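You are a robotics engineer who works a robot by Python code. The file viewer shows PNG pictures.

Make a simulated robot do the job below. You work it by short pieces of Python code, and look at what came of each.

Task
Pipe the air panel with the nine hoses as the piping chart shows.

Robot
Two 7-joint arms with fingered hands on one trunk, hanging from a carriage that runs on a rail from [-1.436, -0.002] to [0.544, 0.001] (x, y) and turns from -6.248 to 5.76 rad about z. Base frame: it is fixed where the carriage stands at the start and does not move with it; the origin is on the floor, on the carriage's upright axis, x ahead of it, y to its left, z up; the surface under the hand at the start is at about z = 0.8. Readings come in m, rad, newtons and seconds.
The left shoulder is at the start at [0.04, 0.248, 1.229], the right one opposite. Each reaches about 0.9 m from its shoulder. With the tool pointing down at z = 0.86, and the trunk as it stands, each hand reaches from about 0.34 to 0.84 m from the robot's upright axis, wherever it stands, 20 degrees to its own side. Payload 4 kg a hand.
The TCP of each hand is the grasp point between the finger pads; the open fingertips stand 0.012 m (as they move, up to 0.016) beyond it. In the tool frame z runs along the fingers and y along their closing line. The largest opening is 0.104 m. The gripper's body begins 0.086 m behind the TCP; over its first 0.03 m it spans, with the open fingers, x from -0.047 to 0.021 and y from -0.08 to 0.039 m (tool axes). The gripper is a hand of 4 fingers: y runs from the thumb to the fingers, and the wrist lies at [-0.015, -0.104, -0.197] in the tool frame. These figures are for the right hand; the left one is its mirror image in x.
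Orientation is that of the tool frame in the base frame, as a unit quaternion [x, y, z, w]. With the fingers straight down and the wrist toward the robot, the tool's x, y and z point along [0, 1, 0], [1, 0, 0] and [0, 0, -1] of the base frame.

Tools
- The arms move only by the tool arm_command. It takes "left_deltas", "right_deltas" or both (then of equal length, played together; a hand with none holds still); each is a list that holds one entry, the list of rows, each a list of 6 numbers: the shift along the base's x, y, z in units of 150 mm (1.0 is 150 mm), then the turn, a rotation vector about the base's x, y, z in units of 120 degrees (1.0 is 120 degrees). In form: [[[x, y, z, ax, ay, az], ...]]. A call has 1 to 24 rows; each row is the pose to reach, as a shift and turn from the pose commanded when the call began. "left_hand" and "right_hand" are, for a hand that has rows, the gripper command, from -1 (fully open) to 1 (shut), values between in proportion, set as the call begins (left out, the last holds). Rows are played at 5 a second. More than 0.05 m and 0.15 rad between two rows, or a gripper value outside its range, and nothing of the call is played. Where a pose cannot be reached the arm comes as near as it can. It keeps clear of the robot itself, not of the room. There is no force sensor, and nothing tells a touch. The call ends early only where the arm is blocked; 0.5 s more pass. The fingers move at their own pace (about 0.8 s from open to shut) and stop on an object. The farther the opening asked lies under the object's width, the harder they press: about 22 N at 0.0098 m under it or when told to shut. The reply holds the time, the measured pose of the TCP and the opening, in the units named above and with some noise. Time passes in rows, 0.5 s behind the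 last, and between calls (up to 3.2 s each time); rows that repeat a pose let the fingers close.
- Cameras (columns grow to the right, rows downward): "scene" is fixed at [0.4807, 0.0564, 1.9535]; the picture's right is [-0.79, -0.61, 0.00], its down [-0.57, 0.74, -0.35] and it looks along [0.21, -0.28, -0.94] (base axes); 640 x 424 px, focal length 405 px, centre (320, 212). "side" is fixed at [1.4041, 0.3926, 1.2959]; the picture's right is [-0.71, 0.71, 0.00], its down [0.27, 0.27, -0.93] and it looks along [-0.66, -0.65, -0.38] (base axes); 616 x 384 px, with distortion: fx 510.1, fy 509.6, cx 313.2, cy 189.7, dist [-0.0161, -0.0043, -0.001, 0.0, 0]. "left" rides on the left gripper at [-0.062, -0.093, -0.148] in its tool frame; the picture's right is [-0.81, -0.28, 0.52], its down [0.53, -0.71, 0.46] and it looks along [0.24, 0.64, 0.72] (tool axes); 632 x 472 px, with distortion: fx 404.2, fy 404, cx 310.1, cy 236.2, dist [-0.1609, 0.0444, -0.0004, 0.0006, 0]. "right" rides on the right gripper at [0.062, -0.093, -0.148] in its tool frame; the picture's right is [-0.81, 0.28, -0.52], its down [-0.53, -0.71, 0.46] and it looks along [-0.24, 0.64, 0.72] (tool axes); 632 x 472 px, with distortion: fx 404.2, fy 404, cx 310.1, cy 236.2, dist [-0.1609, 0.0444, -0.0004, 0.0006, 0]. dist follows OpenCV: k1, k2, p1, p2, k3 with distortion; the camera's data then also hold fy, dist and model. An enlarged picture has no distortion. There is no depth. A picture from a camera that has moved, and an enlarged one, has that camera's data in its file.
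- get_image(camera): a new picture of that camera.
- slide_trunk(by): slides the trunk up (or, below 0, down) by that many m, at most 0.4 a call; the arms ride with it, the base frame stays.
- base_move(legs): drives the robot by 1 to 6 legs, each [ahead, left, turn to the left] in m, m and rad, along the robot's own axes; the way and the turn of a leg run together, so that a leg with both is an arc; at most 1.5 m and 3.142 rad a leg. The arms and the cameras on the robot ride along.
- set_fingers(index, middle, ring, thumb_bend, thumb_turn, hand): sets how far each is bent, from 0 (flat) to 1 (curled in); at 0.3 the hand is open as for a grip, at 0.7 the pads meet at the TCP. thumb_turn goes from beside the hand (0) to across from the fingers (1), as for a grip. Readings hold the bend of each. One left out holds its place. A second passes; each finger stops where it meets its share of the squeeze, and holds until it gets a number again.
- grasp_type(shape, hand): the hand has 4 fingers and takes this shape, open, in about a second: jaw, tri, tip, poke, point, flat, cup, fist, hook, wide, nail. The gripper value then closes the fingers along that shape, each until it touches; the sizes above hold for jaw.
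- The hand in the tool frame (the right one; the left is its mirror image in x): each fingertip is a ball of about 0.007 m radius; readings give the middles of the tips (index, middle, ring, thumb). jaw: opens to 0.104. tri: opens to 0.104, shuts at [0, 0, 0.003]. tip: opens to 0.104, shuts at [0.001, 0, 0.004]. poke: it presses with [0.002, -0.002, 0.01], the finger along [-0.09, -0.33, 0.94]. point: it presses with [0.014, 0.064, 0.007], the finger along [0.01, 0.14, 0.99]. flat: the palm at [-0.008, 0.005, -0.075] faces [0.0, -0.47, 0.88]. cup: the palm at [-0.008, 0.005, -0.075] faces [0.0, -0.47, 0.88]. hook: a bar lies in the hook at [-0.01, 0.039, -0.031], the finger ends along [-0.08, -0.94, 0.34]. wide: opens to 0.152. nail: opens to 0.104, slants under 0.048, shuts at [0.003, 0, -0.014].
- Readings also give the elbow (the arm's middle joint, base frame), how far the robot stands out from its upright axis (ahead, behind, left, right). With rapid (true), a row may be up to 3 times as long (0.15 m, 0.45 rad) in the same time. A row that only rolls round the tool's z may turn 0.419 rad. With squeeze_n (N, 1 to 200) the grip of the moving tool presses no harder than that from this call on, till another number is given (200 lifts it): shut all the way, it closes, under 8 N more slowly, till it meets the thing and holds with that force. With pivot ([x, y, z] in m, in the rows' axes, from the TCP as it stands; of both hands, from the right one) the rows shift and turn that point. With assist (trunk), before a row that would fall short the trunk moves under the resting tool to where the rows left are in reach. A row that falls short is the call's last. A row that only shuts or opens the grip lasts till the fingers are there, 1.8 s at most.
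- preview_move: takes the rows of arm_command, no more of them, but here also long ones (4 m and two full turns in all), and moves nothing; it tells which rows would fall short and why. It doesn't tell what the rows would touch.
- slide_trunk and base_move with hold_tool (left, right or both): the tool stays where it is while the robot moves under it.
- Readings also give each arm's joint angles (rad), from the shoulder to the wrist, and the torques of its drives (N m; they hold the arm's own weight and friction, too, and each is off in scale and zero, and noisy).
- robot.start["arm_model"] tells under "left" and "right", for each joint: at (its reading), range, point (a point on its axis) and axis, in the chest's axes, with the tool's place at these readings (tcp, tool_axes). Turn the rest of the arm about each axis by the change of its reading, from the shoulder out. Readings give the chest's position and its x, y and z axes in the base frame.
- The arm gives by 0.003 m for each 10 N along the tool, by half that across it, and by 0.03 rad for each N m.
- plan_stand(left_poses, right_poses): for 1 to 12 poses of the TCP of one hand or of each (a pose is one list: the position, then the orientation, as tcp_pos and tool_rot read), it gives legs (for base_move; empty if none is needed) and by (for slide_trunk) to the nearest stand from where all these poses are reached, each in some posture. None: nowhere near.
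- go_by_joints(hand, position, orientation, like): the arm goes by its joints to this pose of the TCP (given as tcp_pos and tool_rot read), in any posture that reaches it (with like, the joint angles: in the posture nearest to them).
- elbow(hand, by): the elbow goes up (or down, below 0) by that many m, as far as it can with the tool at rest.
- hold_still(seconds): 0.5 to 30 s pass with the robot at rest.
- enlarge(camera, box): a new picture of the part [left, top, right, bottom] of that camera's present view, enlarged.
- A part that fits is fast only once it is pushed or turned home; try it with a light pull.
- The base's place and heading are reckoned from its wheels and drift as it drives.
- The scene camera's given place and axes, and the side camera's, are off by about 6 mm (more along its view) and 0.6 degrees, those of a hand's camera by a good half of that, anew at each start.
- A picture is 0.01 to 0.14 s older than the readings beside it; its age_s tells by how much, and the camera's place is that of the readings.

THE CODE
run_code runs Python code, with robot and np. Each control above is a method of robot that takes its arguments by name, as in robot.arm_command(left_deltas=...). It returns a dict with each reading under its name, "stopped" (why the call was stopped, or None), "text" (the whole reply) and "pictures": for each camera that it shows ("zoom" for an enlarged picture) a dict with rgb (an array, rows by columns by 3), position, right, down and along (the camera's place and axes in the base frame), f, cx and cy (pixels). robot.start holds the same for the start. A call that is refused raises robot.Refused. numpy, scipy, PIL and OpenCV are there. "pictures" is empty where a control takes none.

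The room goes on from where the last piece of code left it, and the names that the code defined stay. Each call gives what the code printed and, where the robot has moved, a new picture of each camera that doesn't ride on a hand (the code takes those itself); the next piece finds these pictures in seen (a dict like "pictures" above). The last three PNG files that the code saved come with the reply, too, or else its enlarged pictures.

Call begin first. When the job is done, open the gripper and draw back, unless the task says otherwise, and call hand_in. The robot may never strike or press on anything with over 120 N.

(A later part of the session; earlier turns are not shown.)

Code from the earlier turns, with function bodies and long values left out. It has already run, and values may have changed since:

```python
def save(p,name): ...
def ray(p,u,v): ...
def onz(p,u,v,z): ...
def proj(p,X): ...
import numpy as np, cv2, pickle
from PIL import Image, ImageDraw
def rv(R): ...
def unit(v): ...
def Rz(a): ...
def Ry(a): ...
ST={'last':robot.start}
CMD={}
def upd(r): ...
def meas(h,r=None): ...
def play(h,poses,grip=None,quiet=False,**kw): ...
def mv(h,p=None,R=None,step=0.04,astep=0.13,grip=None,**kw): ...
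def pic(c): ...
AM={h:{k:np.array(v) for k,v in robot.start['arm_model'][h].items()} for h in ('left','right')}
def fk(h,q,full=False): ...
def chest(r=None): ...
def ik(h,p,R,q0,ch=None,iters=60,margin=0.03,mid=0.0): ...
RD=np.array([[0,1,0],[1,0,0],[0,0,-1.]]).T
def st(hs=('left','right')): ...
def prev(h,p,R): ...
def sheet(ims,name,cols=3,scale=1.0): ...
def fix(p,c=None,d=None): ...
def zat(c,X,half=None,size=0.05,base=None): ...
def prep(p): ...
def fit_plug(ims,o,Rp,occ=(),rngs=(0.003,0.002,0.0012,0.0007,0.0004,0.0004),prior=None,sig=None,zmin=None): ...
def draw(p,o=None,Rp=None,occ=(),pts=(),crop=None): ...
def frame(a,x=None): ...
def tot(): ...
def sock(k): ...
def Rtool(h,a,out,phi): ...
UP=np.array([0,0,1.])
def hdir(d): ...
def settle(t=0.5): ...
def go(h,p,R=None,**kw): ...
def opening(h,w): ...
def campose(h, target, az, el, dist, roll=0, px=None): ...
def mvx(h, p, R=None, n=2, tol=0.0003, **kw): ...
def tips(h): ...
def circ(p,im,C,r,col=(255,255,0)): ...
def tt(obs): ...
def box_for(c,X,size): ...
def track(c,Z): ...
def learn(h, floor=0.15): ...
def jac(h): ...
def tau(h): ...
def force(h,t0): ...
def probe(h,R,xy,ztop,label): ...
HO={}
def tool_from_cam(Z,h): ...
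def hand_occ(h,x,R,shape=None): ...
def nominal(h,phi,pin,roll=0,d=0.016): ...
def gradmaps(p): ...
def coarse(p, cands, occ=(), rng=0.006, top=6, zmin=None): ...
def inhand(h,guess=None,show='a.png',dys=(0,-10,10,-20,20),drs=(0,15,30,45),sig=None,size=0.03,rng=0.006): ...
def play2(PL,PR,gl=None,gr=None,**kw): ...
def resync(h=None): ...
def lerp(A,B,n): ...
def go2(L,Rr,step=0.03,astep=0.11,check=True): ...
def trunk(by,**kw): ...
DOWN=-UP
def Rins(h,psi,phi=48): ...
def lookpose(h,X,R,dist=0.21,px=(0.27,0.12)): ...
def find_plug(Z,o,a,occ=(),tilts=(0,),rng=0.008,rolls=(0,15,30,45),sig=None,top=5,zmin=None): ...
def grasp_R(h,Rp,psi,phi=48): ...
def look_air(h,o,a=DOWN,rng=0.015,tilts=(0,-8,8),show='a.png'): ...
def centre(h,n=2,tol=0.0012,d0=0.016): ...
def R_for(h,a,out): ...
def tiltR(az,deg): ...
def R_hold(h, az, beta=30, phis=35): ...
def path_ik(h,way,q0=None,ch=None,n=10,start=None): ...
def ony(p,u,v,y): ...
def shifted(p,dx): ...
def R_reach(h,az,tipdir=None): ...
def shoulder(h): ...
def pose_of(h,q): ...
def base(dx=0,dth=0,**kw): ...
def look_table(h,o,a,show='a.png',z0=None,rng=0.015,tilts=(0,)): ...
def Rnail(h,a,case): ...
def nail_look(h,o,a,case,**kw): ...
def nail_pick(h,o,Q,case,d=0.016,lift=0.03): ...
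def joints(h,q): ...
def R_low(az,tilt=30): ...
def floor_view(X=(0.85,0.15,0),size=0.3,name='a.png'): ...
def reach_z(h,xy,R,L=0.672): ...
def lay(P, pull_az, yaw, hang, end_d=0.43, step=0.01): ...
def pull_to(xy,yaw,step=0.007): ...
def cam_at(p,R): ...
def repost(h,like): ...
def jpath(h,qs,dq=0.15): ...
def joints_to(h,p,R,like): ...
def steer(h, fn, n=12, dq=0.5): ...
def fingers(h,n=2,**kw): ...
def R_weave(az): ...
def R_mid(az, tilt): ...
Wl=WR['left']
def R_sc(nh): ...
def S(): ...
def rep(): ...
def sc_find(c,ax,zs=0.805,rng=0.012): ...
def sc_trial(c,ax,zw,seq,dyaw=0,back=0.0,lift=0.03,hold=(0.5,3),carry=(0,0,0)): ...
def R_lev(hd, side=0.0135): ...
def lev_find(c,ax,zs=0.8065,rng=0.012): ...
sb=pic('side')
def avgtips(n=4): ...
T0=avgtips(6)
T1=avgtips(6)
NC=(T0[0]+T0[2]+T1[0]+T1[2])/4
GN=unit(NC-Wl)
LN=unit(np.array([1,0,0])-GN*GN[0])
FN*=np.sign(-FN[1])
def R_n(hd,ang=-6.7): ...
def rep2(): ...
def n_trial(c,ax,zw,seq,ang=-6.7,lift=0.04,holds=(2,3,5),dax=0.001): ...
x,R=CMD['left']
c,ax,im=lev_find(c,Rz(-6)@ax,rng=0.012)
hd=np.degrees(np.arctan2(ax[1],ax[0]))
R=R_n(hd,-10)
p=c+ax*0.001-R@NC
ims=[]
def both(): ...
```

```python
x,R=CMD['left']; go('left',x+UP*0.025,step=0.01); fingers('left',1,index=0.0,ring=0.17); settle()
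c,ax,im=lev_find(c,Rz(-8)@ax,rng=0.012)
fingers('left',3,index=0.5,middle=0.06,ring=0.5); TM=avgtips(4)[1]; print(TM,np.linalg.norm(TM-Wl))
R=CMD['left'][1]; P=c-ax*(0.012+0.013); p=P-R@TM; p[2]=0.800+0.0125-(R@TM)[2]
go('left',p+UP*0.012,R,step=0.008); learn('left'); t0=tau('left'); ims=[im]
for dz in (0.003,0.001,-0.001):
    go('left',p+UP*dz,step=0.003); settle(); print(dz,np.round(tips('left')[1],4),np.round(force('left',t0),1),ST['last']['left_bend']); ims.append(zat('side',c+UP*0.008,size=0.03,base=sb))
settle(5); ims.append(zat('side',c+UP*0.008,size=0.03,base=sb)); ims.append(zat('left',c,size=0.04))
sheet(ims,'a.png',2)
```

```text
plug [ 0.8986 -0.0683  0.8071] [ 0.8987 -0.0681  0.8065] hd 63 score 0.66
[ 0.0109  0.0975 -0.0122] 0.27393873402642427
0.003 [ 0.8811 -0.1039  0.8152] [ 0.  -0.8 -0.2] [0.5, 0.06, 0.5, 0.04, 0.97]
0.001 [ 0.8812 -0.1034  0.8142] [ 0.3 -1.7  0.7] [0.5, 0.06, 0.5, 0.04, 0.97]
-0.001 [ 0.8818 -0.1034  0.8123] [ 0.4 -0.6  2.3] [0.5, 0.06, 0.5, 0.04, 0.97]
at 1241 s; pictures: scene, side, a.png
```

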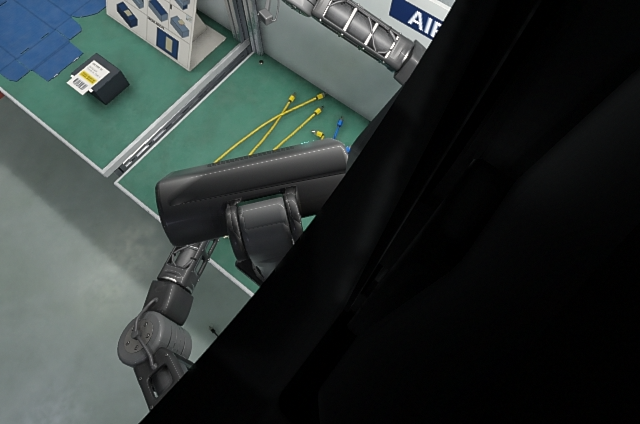

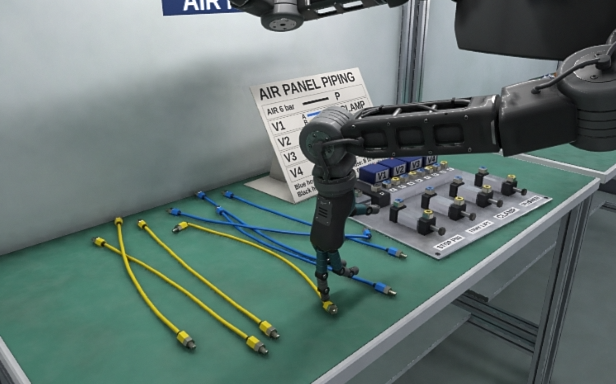

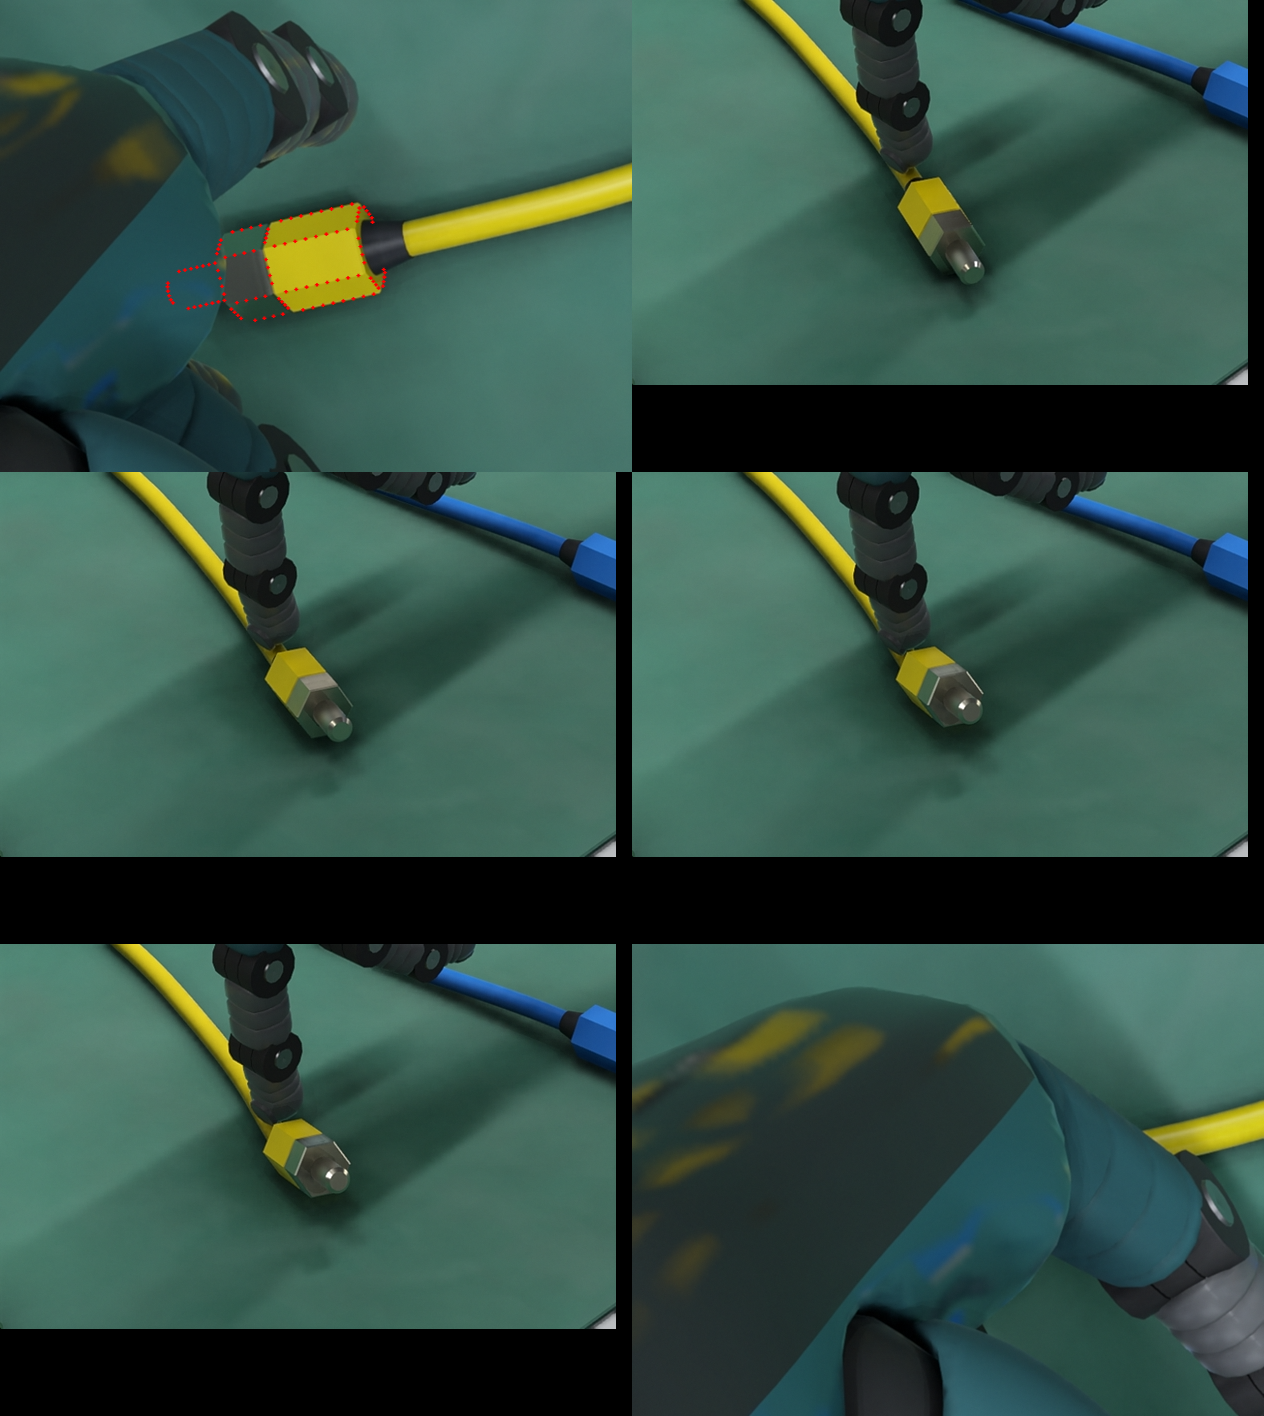

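```python
x,R=CMD['left']; go('left',x+UP*0.012,step=0.004); go('left',x+UP*0.10+[0,0.05,0],step=0.03)
b=zat('side',[0.93,-0.46,0.81],size=0.07,base=sb); save(b,'b.png')
def Rrack(az,up=12):
    # left palm up; az = heading of the stretched fingers, up = their rise in degrees
    d=unit([0,0.70,0.71]); n=np.array([0,-d[2],d[1]]); w=hdir(az)*np.cos(np.radians(up))+UP*np.sin(np.radians(up)); m=unit(UP-w*w[2])
    return np.c_[w,m,np.cross(w,m)]@np.c_[d,n,np.cross(d,n)].T
for az in (-30,-50,-70):
    R=Rrack(az); p=np.array([0.93,-0.2,1.15])-R@np.array([0.01,0.085,-0.025])
    for q0 in ([0.6,0.3,-0.4,1.7,-2.0,0,0],[0.6,0.6,-1.2,1.7,2.5,0,0]):
        q,e=ik('left',p,R,q0); print(az,np.round(q,2),round(e,3),np.round(fk('left',q,True)[2][3]+chest()[0],2))
print(AM['left']['range'],AM['right']['range'])
```

```text
-30 [-0.16 -0.37 -0.69  1.79 -2.83 -0.05 -0.72] 0.0 [0.42 0.11 1.03]
-30 [-0.17 -0.37 -0.68  1.8   2.83 -0.04 -0.11] 0.003 [0.42 0.11 1.03]
-50 [ 0.21  0.06 -0.8   1.83 -2.46  0.02 -0.47] 0.0 [0.54 0.25 1.01]
-50 [ 0.23  0.07 -0.81  1.83  2.83  0.02  0.54] 0.0 [0.54 0.25 1.02]
-70 [ 0.84  0.42 -1.3   1.69 -2.35 -0.34  0.12] 0.0 [0.68 0.35 1.13]
-70 [ 0.56  0.3  -0.97  1.69  2.83 -0.27  1.  ] 0.0 [0.63 0.32 1.07]
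[[-1.1519  2.9671]
 [-0.4014  2.5656]
 [-2.5656  2.5656]
 [ 0.0349  2.5133]
 [-2.8623  2.8623]
 [-2.0071  2.0071]
 [-3.002   3.002 ]] [[-1.1519  2.9671]
 [-0.4014  2.5656]
 [-2.5656  2.5656]
 [ 0.0349  2.5133]
 [-2.8623  2.8623]
 [-2.0071  2.0071]
 [-3.002   3.002 ]]
at 1243 s; pictures: scene, side, b.png
```

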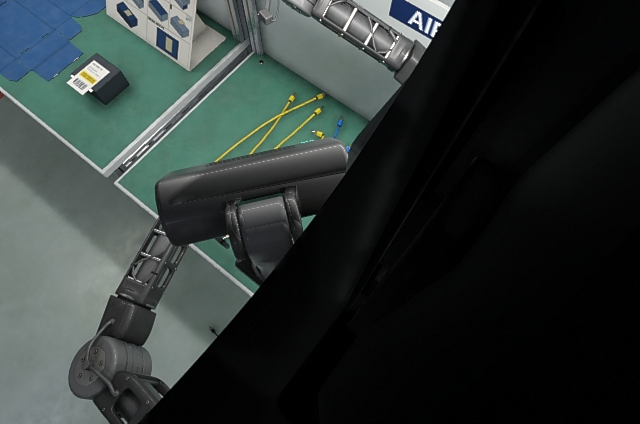

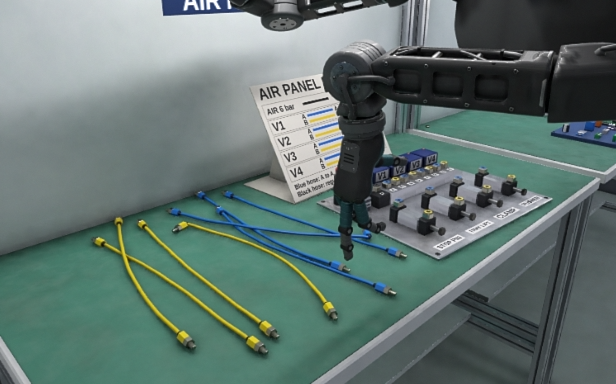

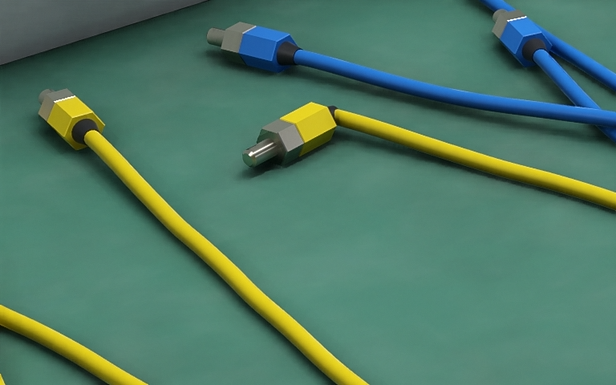

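```python
r0=onz(b,326,117,0.805); r1=onz(b,250,158,0.805); axb=unit(r1-r0); ob=r1-axb*0.012; print(ob,axb,np.linalg.norm(r1-r0))
def arm_pts(h,q):
    c,C=chest(); p,T,P,A=fk(h,q,True); return np.round(c+C@P[3],2),np.round(c+C@P[5],2)
for case in 'AB':
    Rn=Rnail('right',axb,case)
    for q0 in (ST['last']['right_joint angles'],[0.6,0.3,-0.4,1.6,-0.8,-1.0,-1.0],[0.6,0.6,-0.4,1.9,0.6,-0.9,0.3]):
        q,e=ik('right',ob,Rn,q0); print(case,np.round(q,2),round(e,3),*arm_pts('right',q))
for az in (40,70):
    R=Rtool('right',UP,-hdir(az),90); q,e=ik('right',[0.93,-0.2,1.22],R,[0.6,0.3,-0.4,1.6,-0.8,-0.5,0]); print('up',az,np.round(q,2),round(e,3),*arm_pts('right',q))
```

```text
[ 0.9143 -0.5103  0.805 ] [0.9657 0.2596 0.    ] 0.03972088517608758
A [ 0.75  0.74 -0.68  0.57  1.53 -1.6  -2.27] 0.033 [ 0.63 -0.45  1.16] [ 0.93 -0.59  1.03]
A [ 0.68  0.64 -0.28  0.58  1.17 -1.7  -2.29] 0.034 [ 0.63 -0.44  1.14] [ 0.93 -0.59  1.03]
A [ 0.97  0.55 -0.61  0.1   1.32 -1.63 -2.5 ] 0.029 [ 0.69 -0.4   1.19] [ 0.94 -0.59  1.02]
B [ 0.25  0.72 -0.44  1.37  0.11 -1.37  1.62] 0.0 [ 0.53 -0.45  1.09] [ 0.87 -0.41  1.  ]
B [ 0.27 -0.03  0.49  1.37 -0.65 -1.18  0.92] 0.0 [ 0.56 -0.25  1.02] [ 0.87 -0.41  1.  ]
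B [ 0.17  0.36  0.03  1.37 -0.26 -1.34  1.28] 0.0 [ 0.52 -0.37  1.03] [ 0.87 -0.41  1.  ]
up 40 [-0.15 -0.37  0.09  2.43  0.29 -0.76  1.  ] 0.0 [ 0.43 -0.13  1.02] [ 0.71 -0.25  1.21]
up 70 [ 0.06 -0.05  0.33  2.22  1.07 -1.11  0.78] 0.0 [ 0.49 -0.24  1.01] [ 0.76 -0.35  1.21]
at 1243 s; pictures: none, as the robot has not moved
```

```python
go('left',[0.85,0.12,1.12],Rz(-15)@RD); st(['left'])
SL=np.array([0.0105,0.085,-0.022])
R=Rrack(-60); p=np.array([0.98,0.02,1.15])-R@SL; q,e=ik('left',p,R,[0.6,0.3,-1.0,1.7,-2.3,-0.2,0]); print(np.round(q,2),e)
joints_to('left',p,R,q); fingers('left',3,index=0.03,middle=0.05,ring=0.03,thumb_bend=0.1)
upd(robot.grasp_type(shape='nail',hand='right'))
Rn=Rnail('right',axb,'B'); p=lookpose('right',ob-axb*0.01,Rn,0.23,px=(0.3,0.0))
joints_to('right',p+UP*0.12,Rn,[0.25,0.5,-0.2,1.5,0,-1.35,1.4]); st()
o,Q,s,im=nail_look('right',ob,axb,'B',z0=0.805)
```

```text
left [0.851, 0.1205, 1.1195] q [1.34, 0.976, -1.372, 2.356, 0.897, -1.377, 1.14] elb [0.6524, 0.4987, 1.2824] open 0.0934
base [0.4049, 0.0008, -0.01] chest [0.4067, 0.0009, 1.3263] out [0.755, 0.094, 0.57, 0.605] t 1245.0
[ 0.78  0.92 -1.21  1.85 -2.39 -0.52  0.31] 1.872726584492586e-06
Traceback (most recent call last):
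  File "code122", line 4, in <module>
    joints_to('left',p,R,q); fingers('left',3,index=0.03,middle=0.05,ring=0.03,thumb_bend=0.1)
    ~~~~~~~~~^^^^^^^^^^^^^^
  File "code84", line 3, in joints_to
    r=upd(robot.go_by_joints(hand=h,position=list(map(float,p)),orientation=list(map(float,qR(R))),like=list(map(float,like)))); CMD[h]=(np.array(p,float),R); NB[h]=3; settle(); learn(h); return r
          ~~~~~~~~~~~~~~~~~~^^^^^^^^^^^^^^^^^^^^^^^^^^^^^^^^^^^^^^^^^^^^^^^^^^^^^^^^^^^^^^^^^^^^^^^^^^^^^^^^^^^^^^^^^^^^^^^^^^
Refused: it found no way there; nothing moved
at 1245 s; pictures: scene, side
```

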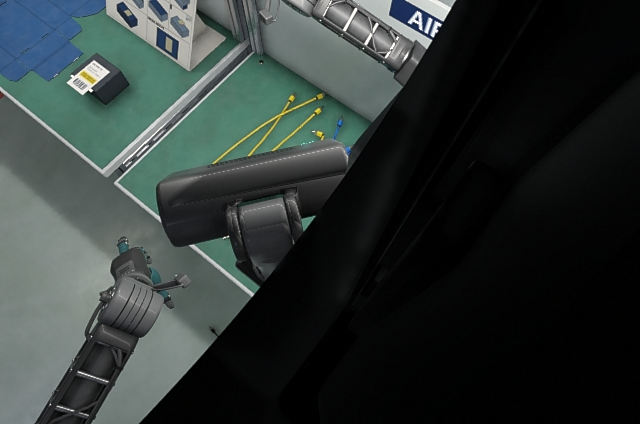

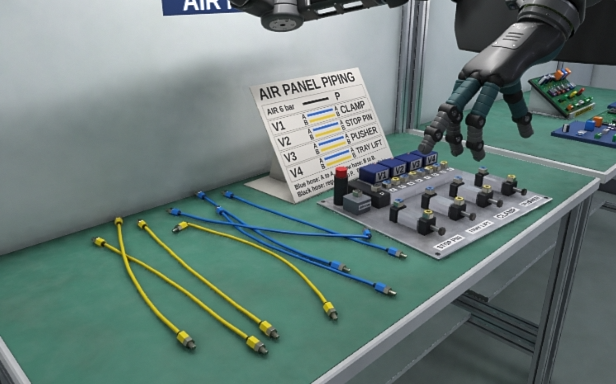

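```python
def jcheck(h,q0,q1,n=6):
    for t in np.linspace(0,1,n):
        qq=np.array(q0)*(1-t)+np.array(q1)*t; e,w=arm_pts(h,qq); print(np.round(pose_of(h,qq)[0],2),'elb',e,'wr',w)
qt=q.copy(); jcheck('left',ST['last']['left_joint angles'],qt)
steer('left',lambda q_: qt-q_,n=10,dq=0.6); settle(); st(['left'])
```

```text
[0.85 0.12 1.12] elb [0.65 0.5  1.28] wr [0.75 0.16 1.32]
[0.97 0.15 1.17] elb [0.65 0.5  1.26] wr [0.78 0.17 1.28]
[1.03 0.17 1.24] elb [0.64 0.5  1.24] wr [0.81 0.18 1.25]
[1.03 0.16 1.3 ] elb [0.64 0.49 1.22] wr [0.83 0.2  1.21]
[1.   0.12 1.29] elb [0.62 0.49 1.2 ] wr [0.84 0.22 1.16]
[0.96 0.08 1.22] elb [0.61 0.49 1.18] wr [0.85 0.24 1.11]
[1.335, 0.974, -1.443, 2.258, 0.309, -1.206, 1.038] [0.9669, 0.1435, 1.1636]
[1.353, 0.969, -1.531, 2.164, -0.272, -1.072, 0.946] [1.0276, 0.1619, 1.2321]
[1.37, 0.962, -1.635, 2.077, -0.846, -0.986, 0.834] [1.0372, 0.1535, 1.2858]
[1.368, 0.939, -1.745, 1.983, -1.379, -0.934, 0.661] [1.0094, 0.1204, 1.3]
[1.403, 0.913, -1.881, 1.906, -1.749, -0.892, 0.37] [0.9713, 0.0824, 1.2703]
[1.374, 0.915, -1.925, 1.859, -1.885, -0.81, 0.073] [0.9567, 0.0718, 1.2212]
[1.398, 0.901, -1.96, 1.857, -1.883, -0.82, 0.044] [0.9539, 0.0653, 1.2161]
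[1.389, 0.899, -1.953, 1.862, -1.887, -0.817, 0.04] [0.9511, 0.0619, 1.2143]
[1.384, 0.897, -1.95, 1.855, -1.897, -0.819, 0.049] [0.9507, 0.0629, 1.214]
[1.375, 0.899, -1.941, 1.855, -1.895, -0.817, 0.042] [0.9505, 0.0631, 1.2136]
left [0.9503, 0.063, 1.2138] q [1.375, 0.897, -1.941, 1.855, -1.895, -0.819, 0.04] elb [0.6697, 0.4826, 1.2675] open 0.0934
base [0.4049, 0.0008, -0.01] chest [0.4049, 0.0012, 1.3215] out [0.755, 0.094, 0.562, 0.604] t 1263.1
at 1263 s; pictures: scene, side
```

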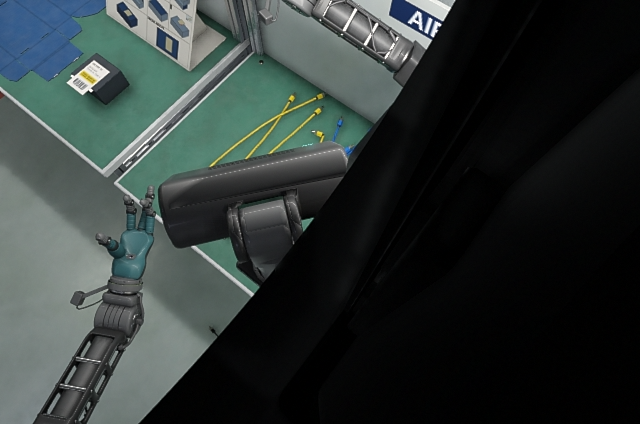

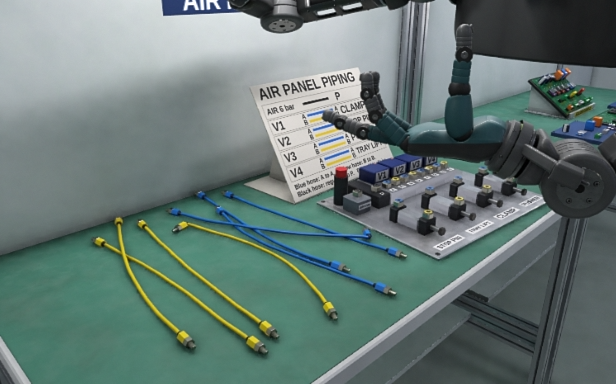

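```python
resync()
fingers('left',3,index=0.03,middle=0.05,ring=0.03,thumb_bend=0.1)
upd(robot.grasp_type(shape='nail',hand='right'))
Rn=Rnail('right',axb,'B'); p=lookpose('right',ob-axb*0.01,Rn,0.23,px=(0.3,0.0))
try: joints_to('right',p+UP*0.12,Rn,[0.25,0.5,-0.2,1.5,0,-1.35,1.4])
except Exception as e: print(e); go('right',p+UP*0.12,Rn)
st()
o,Q,s,im=nail_look('right',ob,axb,'B',z0=0.805)
```

```text
left [0.9503, 0.063, 1.2138] q [1.372, 0.895, -1.941, 1.852, -1.897, -0.822, 0.04] elb [0.6676, 0.4803, 1.2684] open 0.1536
right [0.8379, -0.5011, 0.9735] q [-0.061, 0.937, -0.04, 2.016, 0.291, -1.777, 1.56] elb [0.4616, -0.5102, 1.1308] open 0.0995
base [0.4049, 0.0008, -0.01] chest [0.4059, 0.0012, 1.324] out [0.596, 0.094, 0.561, 0.59] t 1270.6
plug [ 0.9155 -0.5061  0.8067] moved [1.2 4.2 1.7] axis [ 0.97  0.22 -0.04] corner tilt 0 score 0.88
at 1272 s; pictures: scene, side, a.png
```

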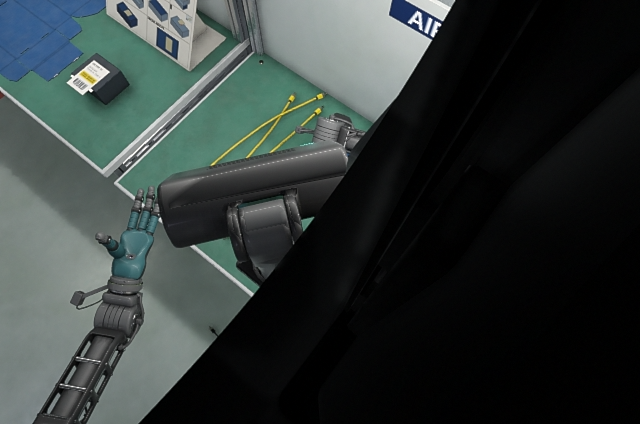

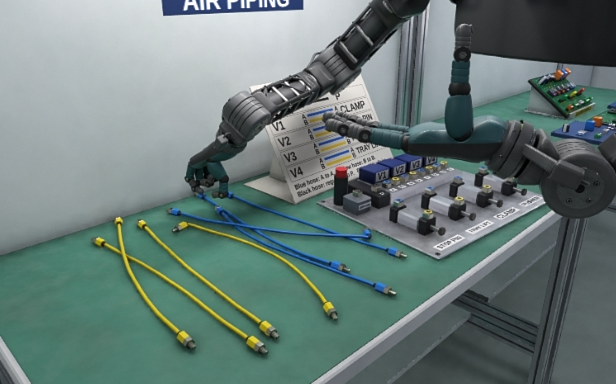

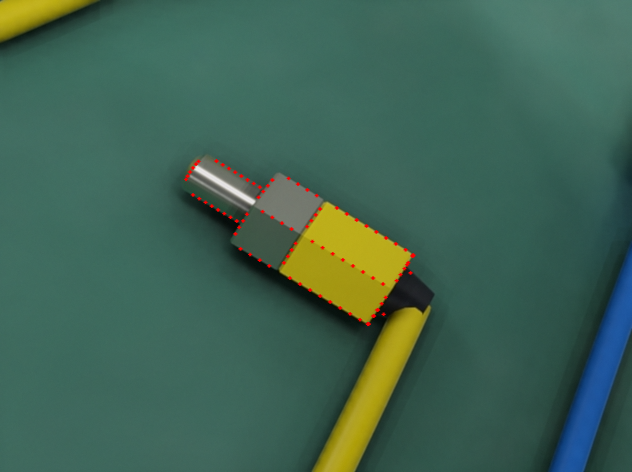

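```python
nail_pick('right',o,Q,'B',d=0.014,lift=0.05); st(['right']); print(ST['last']['right_bend'])
x,R=CMD['right']; go('right',[0.93,-0.42,0.98],step=0.02)
Rup=Rtool('right',UP,-hdir(55),90)
print(np.round(rv(Rup@R.T),2))
print(prev('right',np.array([0.95,-0.25,1.24]),Rup)[:300])
```

```text
nail pick F [-1.4 -0.6  3.5] opening 0.0136 0.0083
right [0.9002, -0.5102, 0.8434] q [0.168, 0.719, -0.288, 1.534, 0.087, -1.504, 1.567] elb [0.5155, -0.4563, 1.0814] open 0.0083
base [0.4049, 0.0008, -0.01] chest [0.4077, 0.0008, 1.323] out [0.596, 0.094, 0.561, 0.56] t 1280.2
[0.74, 1.0, 1.0, 0.5, 1.0]
[ 0.89 -1.33  0.58]
every row is in reach
right fingertips at the last pose, as now bent (base frame): [[0.95, -0.267, 1.243], [0.915, -0.297, 1.231], [0.91, -0.3, 1.215], [0.931, -0.254, 1.244]]
at 1282 s; pictures: scene, side
```

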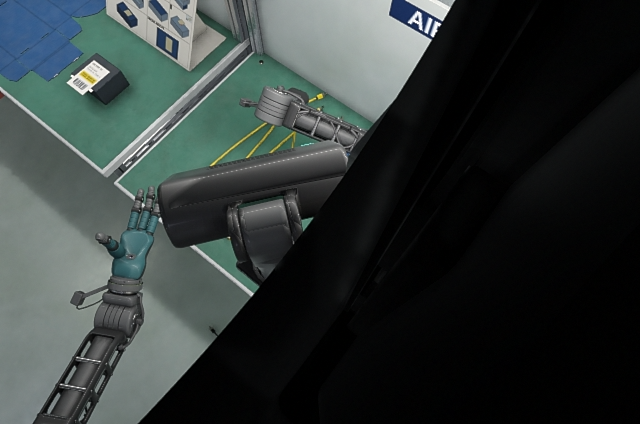

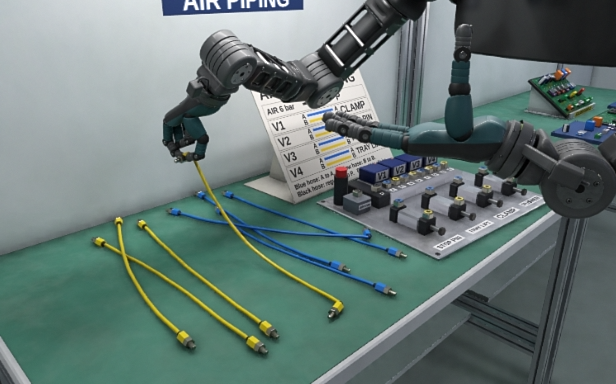

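```python
a=zat('side',[0.895,-0.085,0.815],size=0.05,base=sb); b=zat('side',CMD['right'][0]+UP*0.01,size=0.05,base=sb); z=zat('right',CMD['right'][0]+UP*0.012,size=0.04)
sheet([a,b,z],'a.png',2)
```

```text
at 1282 s; pictures: a.png
```

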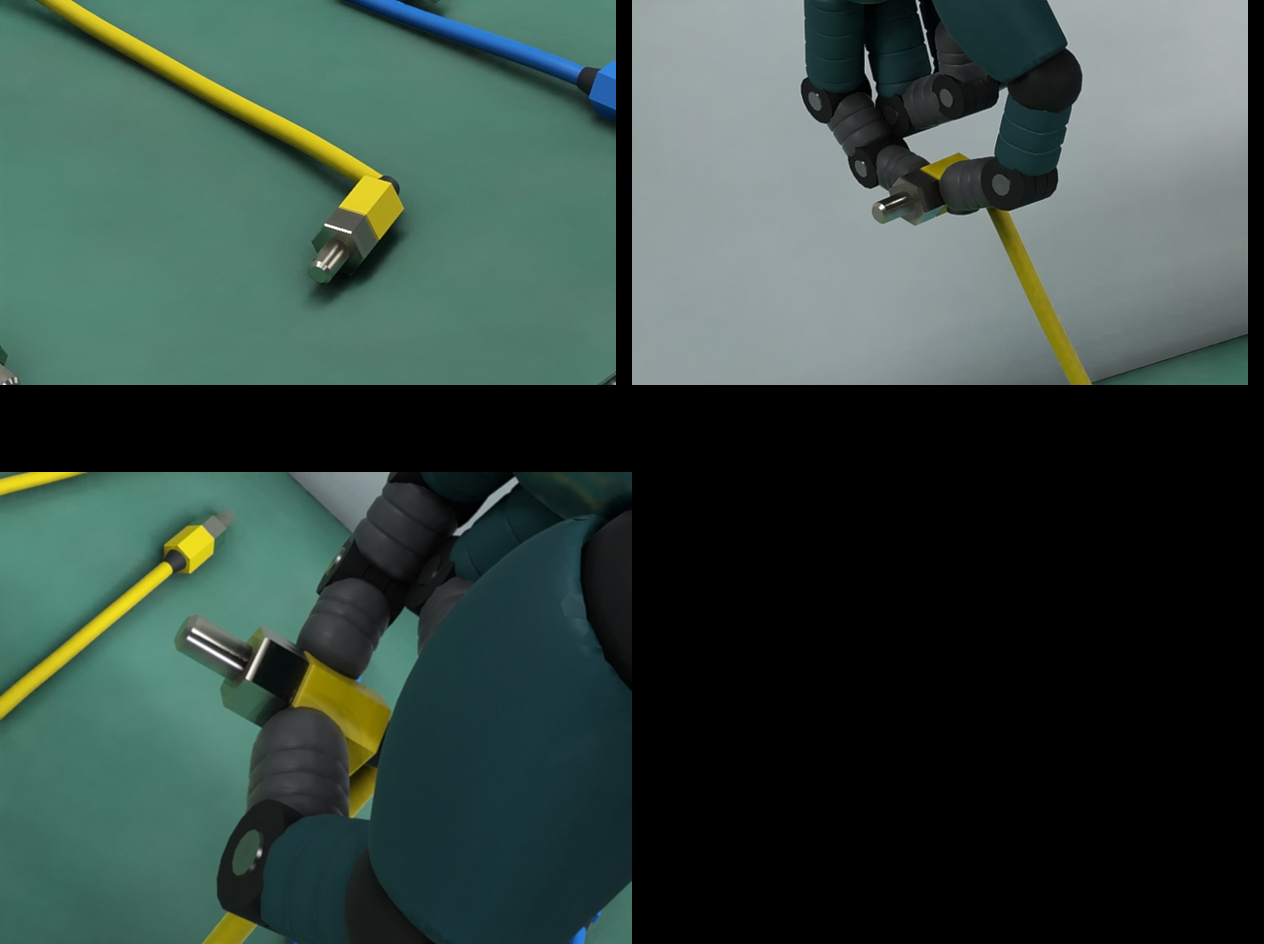

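```python
x,R=CMD['right']; go('right',[0.93,-0.36,1.14],step=0.025)
go('right',[0.95,-0.27,1.26],Rup,step=0.02,astep=0.08); settle(1.5); st(['right'])
save(zat('side',CMD['right'][0]+DOWN*0.04,size=0.09,base=sb),'a.png')
```

```text
NOT MOVED right hand would fall short: row 6 (row 6: joint 7 at its end (1 is at the shoulder); short by 0.016 m and 0.175 rad; another posture of the arm reaches the last pose; with assist the robot looks for a place from which the rows are in reach)
right fingertips at the last pose, as now bent (base frame): [[0.95, -0.287, 1.263], [0.915, -0.317, 1.251], [0.91, -0.32, 1.235], [0.931, -0.276, 1.263]]
right [0.9303, -0.3602, 1.1394] q [1.471, 1.011, -1.407, 1.883, 0.979, -2.014, 2.049] elb [0.6389, -0.5082, 1.3046] open 0.008
base [0.4049, 0.0008, -0.01] chest [0.4056, 0.0003, 1.3203] out [0.596, 0.094, 0.562, 0.58] t 1285.9
at 1286 s; pictures: scene, side, a.png
```

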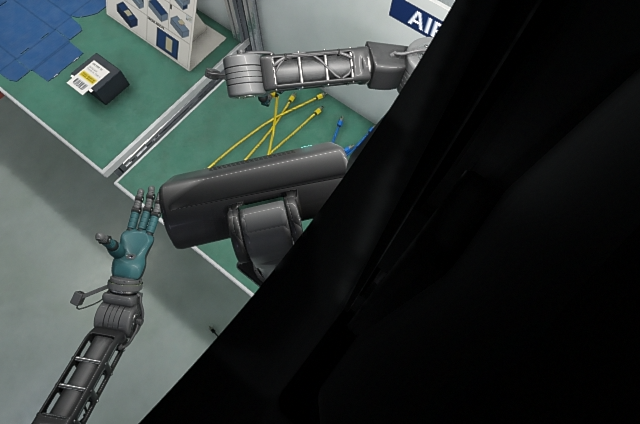

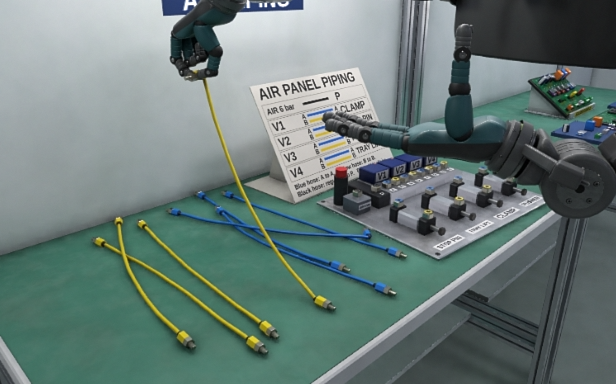

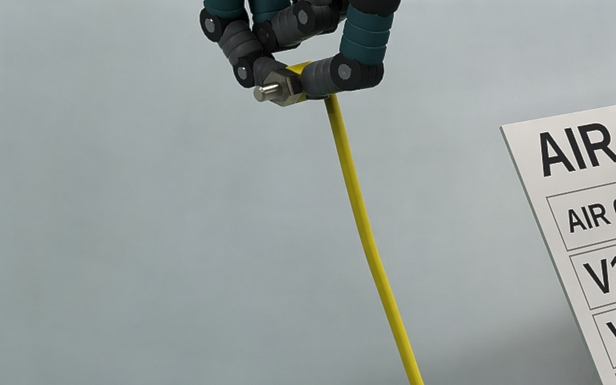

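```python
fingers('left',2,thumb_turn=0.0,thumb_bend=0.1)
Rr=Rz(15)@Ry(-18)@RD; print(np.round(Rr,2))
go('right',[0.96,-0.33,1.07],Rz(-35)@Ry(-10)@RD,step=0.02,astep=0.09); go('right',[0.97,-0.27,1.07],Rr,step=0.02,astep=0.09); settle(); st(['right'])
SL2=np.array([0.0205,0.075,-0.038])
R=Rrack(-60,8); go('left',np.array([0.93,-0.17,1.045])-R@SL2,R,step=0.025); settle(); st(['left']); print(tips('left'))
a=zat('side',[0.96,-0.24,1.05],size=0.08,base=sb); b=pic('left'); c_=pic('right'); sheet([a,b,c_],'a.png',2)
```

```text
[[-0.26  0.92  0.3 ]
 [ 0.97  0.25  0.08]
 [ 0.    0.31 -0.95]]
right [0.9696, -0.2713, 1.0695] q [1.356, 1.297, -1.597, 2.087, 0.646, -0.654, 0.969] elb [0.5564, -0.5506, 1.2907] open 0.0081
base [0.4049, 0.0008, -0.01] chest [0.406, 0.0007, 1.3178] out [0.611, 0.094, 0.562, 0.622] t 1293.8
left [0.931, -0.1272, 1.1226] q [1.119, 0.401, -1.841, 1.599, -1.59, -0.742, -0.422] elb [0.7241, 0.3451, 1.1813] open 0.1656
base [0.4049, 0.0008, -0.01] chest [0.4053, 0.0012, 1.3213] out [0.606, 0.094, 0.421, 0.622] t 1296.5
[[ 0.9708 -0.1751  1.0494]
 [ 0.956  -0.1941  1.0517]
 [ 0.9337 -0.197   1.0489]
 [ 0.9798  0.0026  1.0788]]
at 1296 s; pictures: scene, side, a.png
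```

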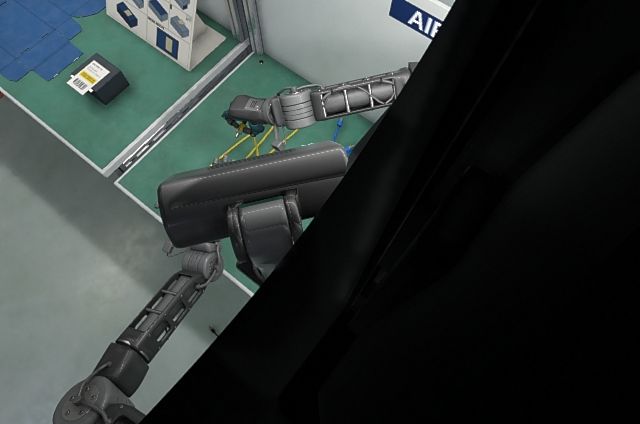

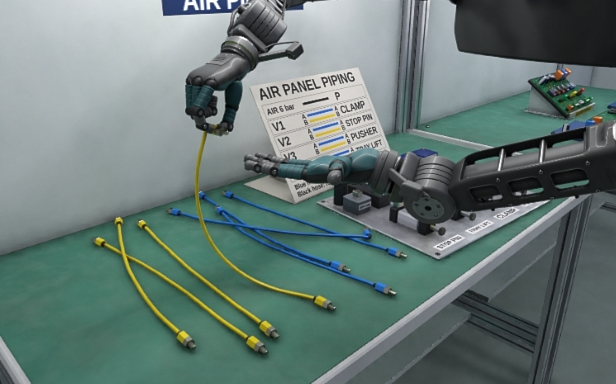

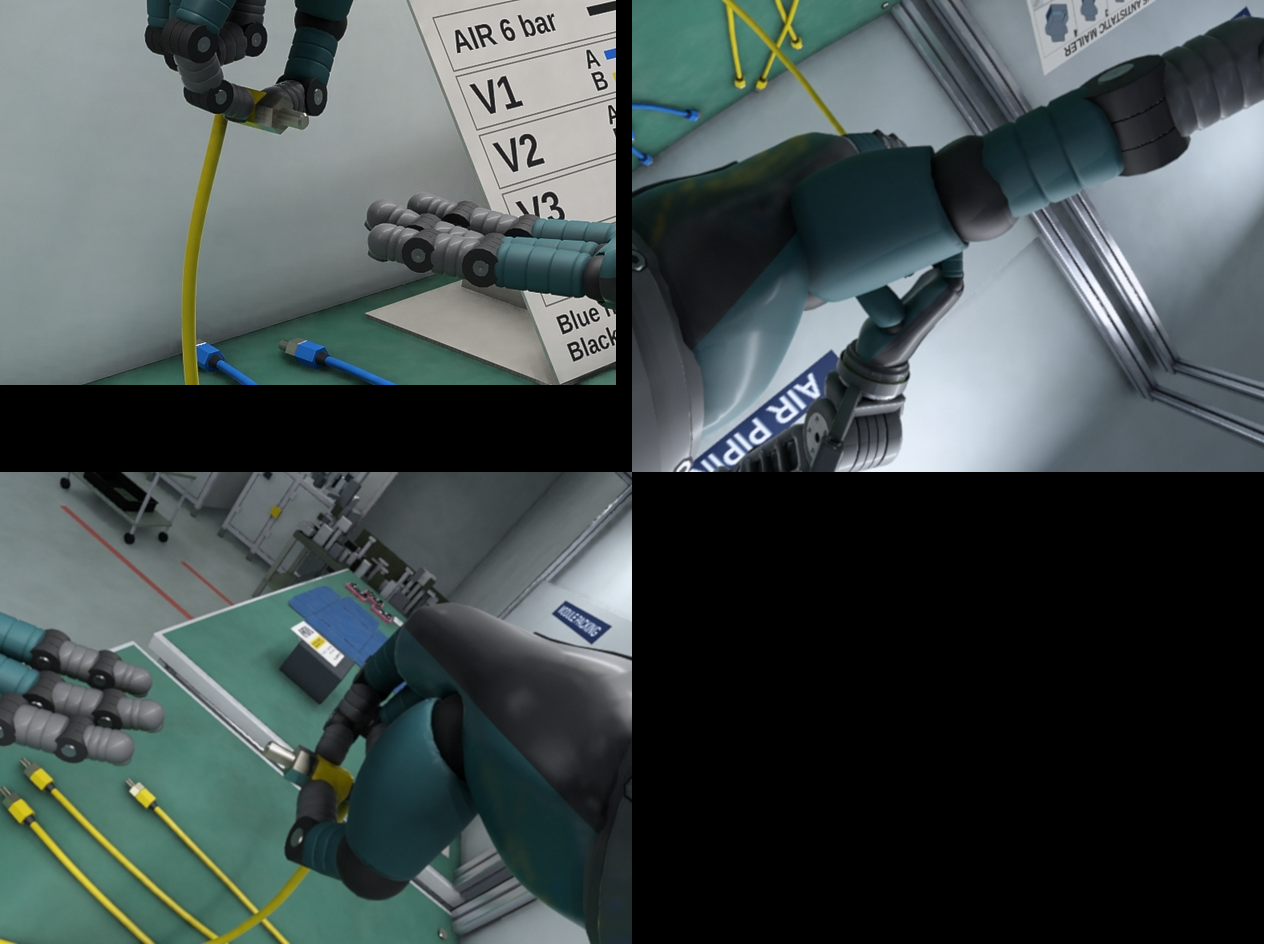

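```python
x,R=meas('right'); ot,Rt=HO['right']; J=x+R@(ot-Rt[:,2]*0.032); print('joint',J, 'side px',proj(a,J))
bf=fix(b); cf=fix(c_)
# hose line from the side picture and the left camera
def plane(p,uv1,uv2):
    o,d1=ray(p,*uv1); o,d2=ray(p,*uv2); n=unit(np.cross(d1,d2)); return n,n@o
def line_at(pl1,pl2,z):
    return np.linalg.solve(np.array([pl1[0],pl2[0],[0,0,1.]]),np.array([pl1[1],pl2[1],z]))
pl1=plane(a,(219,120),(198,210))
o_,d_=ray(a,209,160); t_=(J-o_)@d_; print('at joint depth',o_+d_*t_)
print(proj(cf,J),proj(cf,tips('left')[:3]))
```

```text
joint [ 0.9698 -0.2877  1.082 ] side px [215.7249  98.2111]
at joint depth [ 0.9777 -0.2841  1.0576]
[357.9725 321.0697] [[136.4261 202.1323]
 [147.127  236.9586]
 [115.0341 267.7786]]
at 1296 s; pictures: none, as the robot has not moved
```

```python
H=np.array([0.972,-0.290,1.056]); x,R=CMD['left']; d=R@unit([0,0.70,0.71]); T=tips('left'); m=(T[1]+T[2])/2
go('left',x+(H-d*0.022-m),step=0.015); settle(); T=tips('left'); print(T[:3],(T[1]+T[2])/2)
a=zat('side',H,size=0.045,base=sb); z=zat('right',H,size=0.05); sheet([a,draw(z,pts=[T[:3],H])],'a.png',2)
```

```text
[[ 0.9885 -0.2504  1.0513]
 [ 0.9737 -0.2694  1.0536]
 [ 0.9514 -0.2724  1.0507]] [ 0.9625 -0.2709  1.0522]
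at 1299 s; pictures: scene, side, a.png
```

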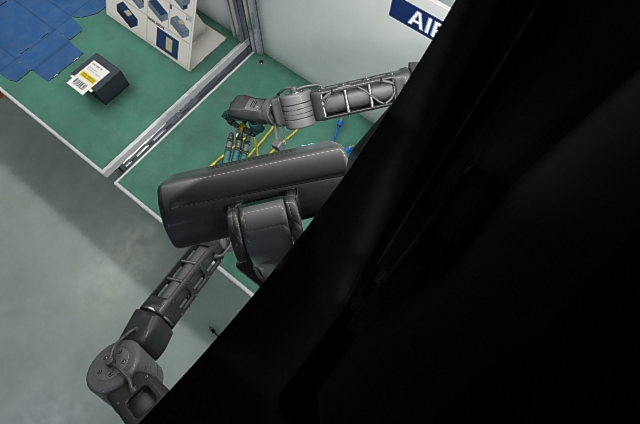

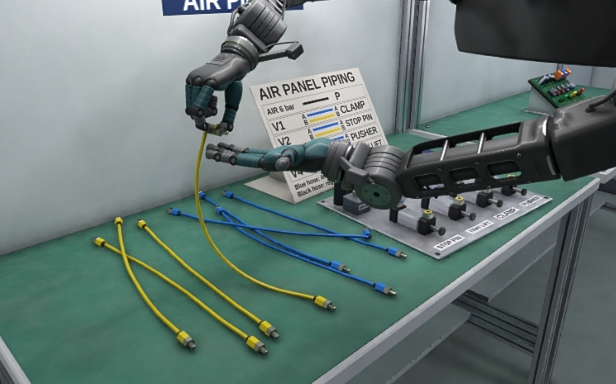

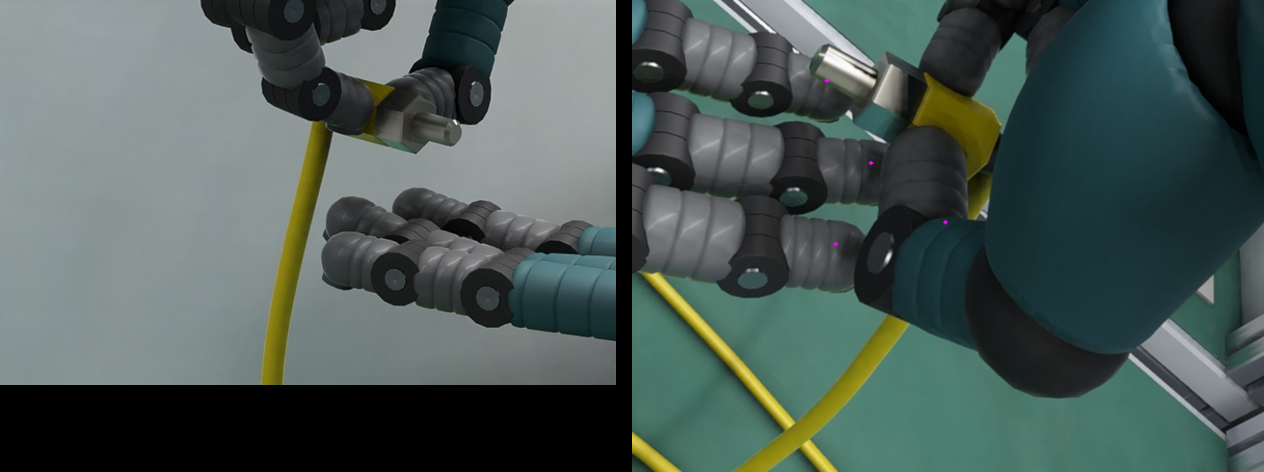

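```python
print(proj(a,H))
x,R=CMD['left']; dh=unit(d*[1,1,0]); ims=[]
for s_ in (0.030,0.058):
    go('left',x+dh*s_+UP*(0.003+s_*0.12),step=0.006); settle(); T=tips('left')
    ims+=[zat('side',H,size=0.045,base=sb),zat('right',H,size=0.05)]
sheet(ims,'a.png',2); print(ST['last']['right_opening'])
```

```text
[309.0476 191.6212]
0.0085
at 1303 s; pictures: scene, side, a.png
```

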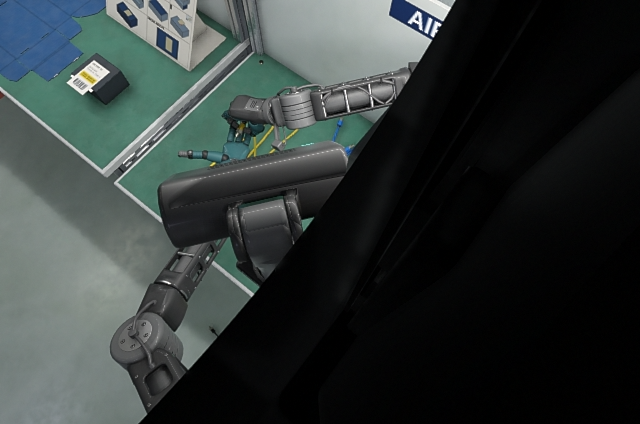

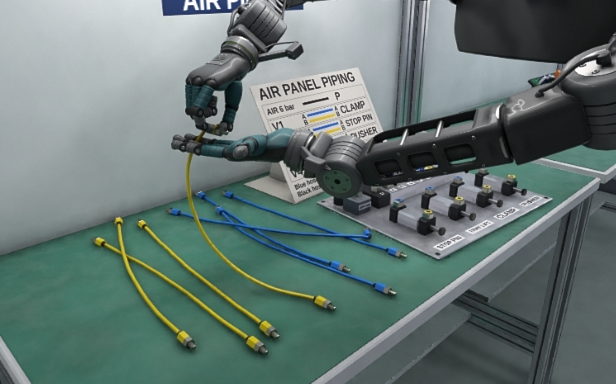

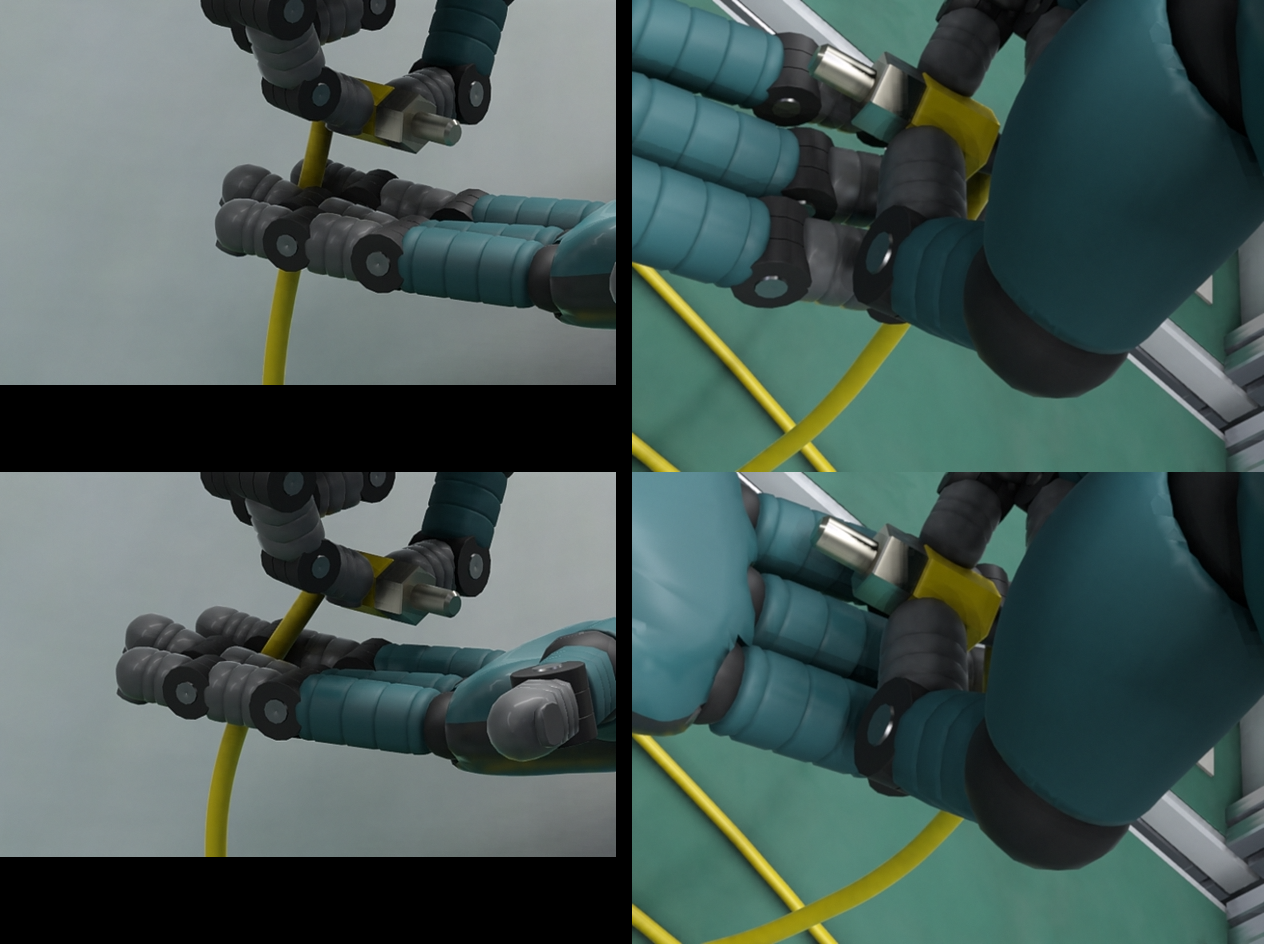

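```python
xl,Rl=CMD['left']; xr,Rr=CMD['right']
go2((xl+UP*0.04,Rl),(xr+UP*0.062,Rr)); settle()
fingers('left',1,middle=0.2,ring=0.17,index=0.03); H2=H+UP*0.05
ims=[zat('side',H2,size=0.06,base=sb)]
mv('right',grip=0.2); settle(1.0); ims.append(zat('side',H2,size=0.06,base=sb))
go('right',CMD['right'][0]+UP*0.06,step=0.01); settle(1.0); ims+=[zat('side',H2,size=0.06,base=sb),zat('right',H2,size=0.06)]
sheet(ims,'a.png',2)
```

```text
at 1310 s; pictures: scene, side, a.png
```

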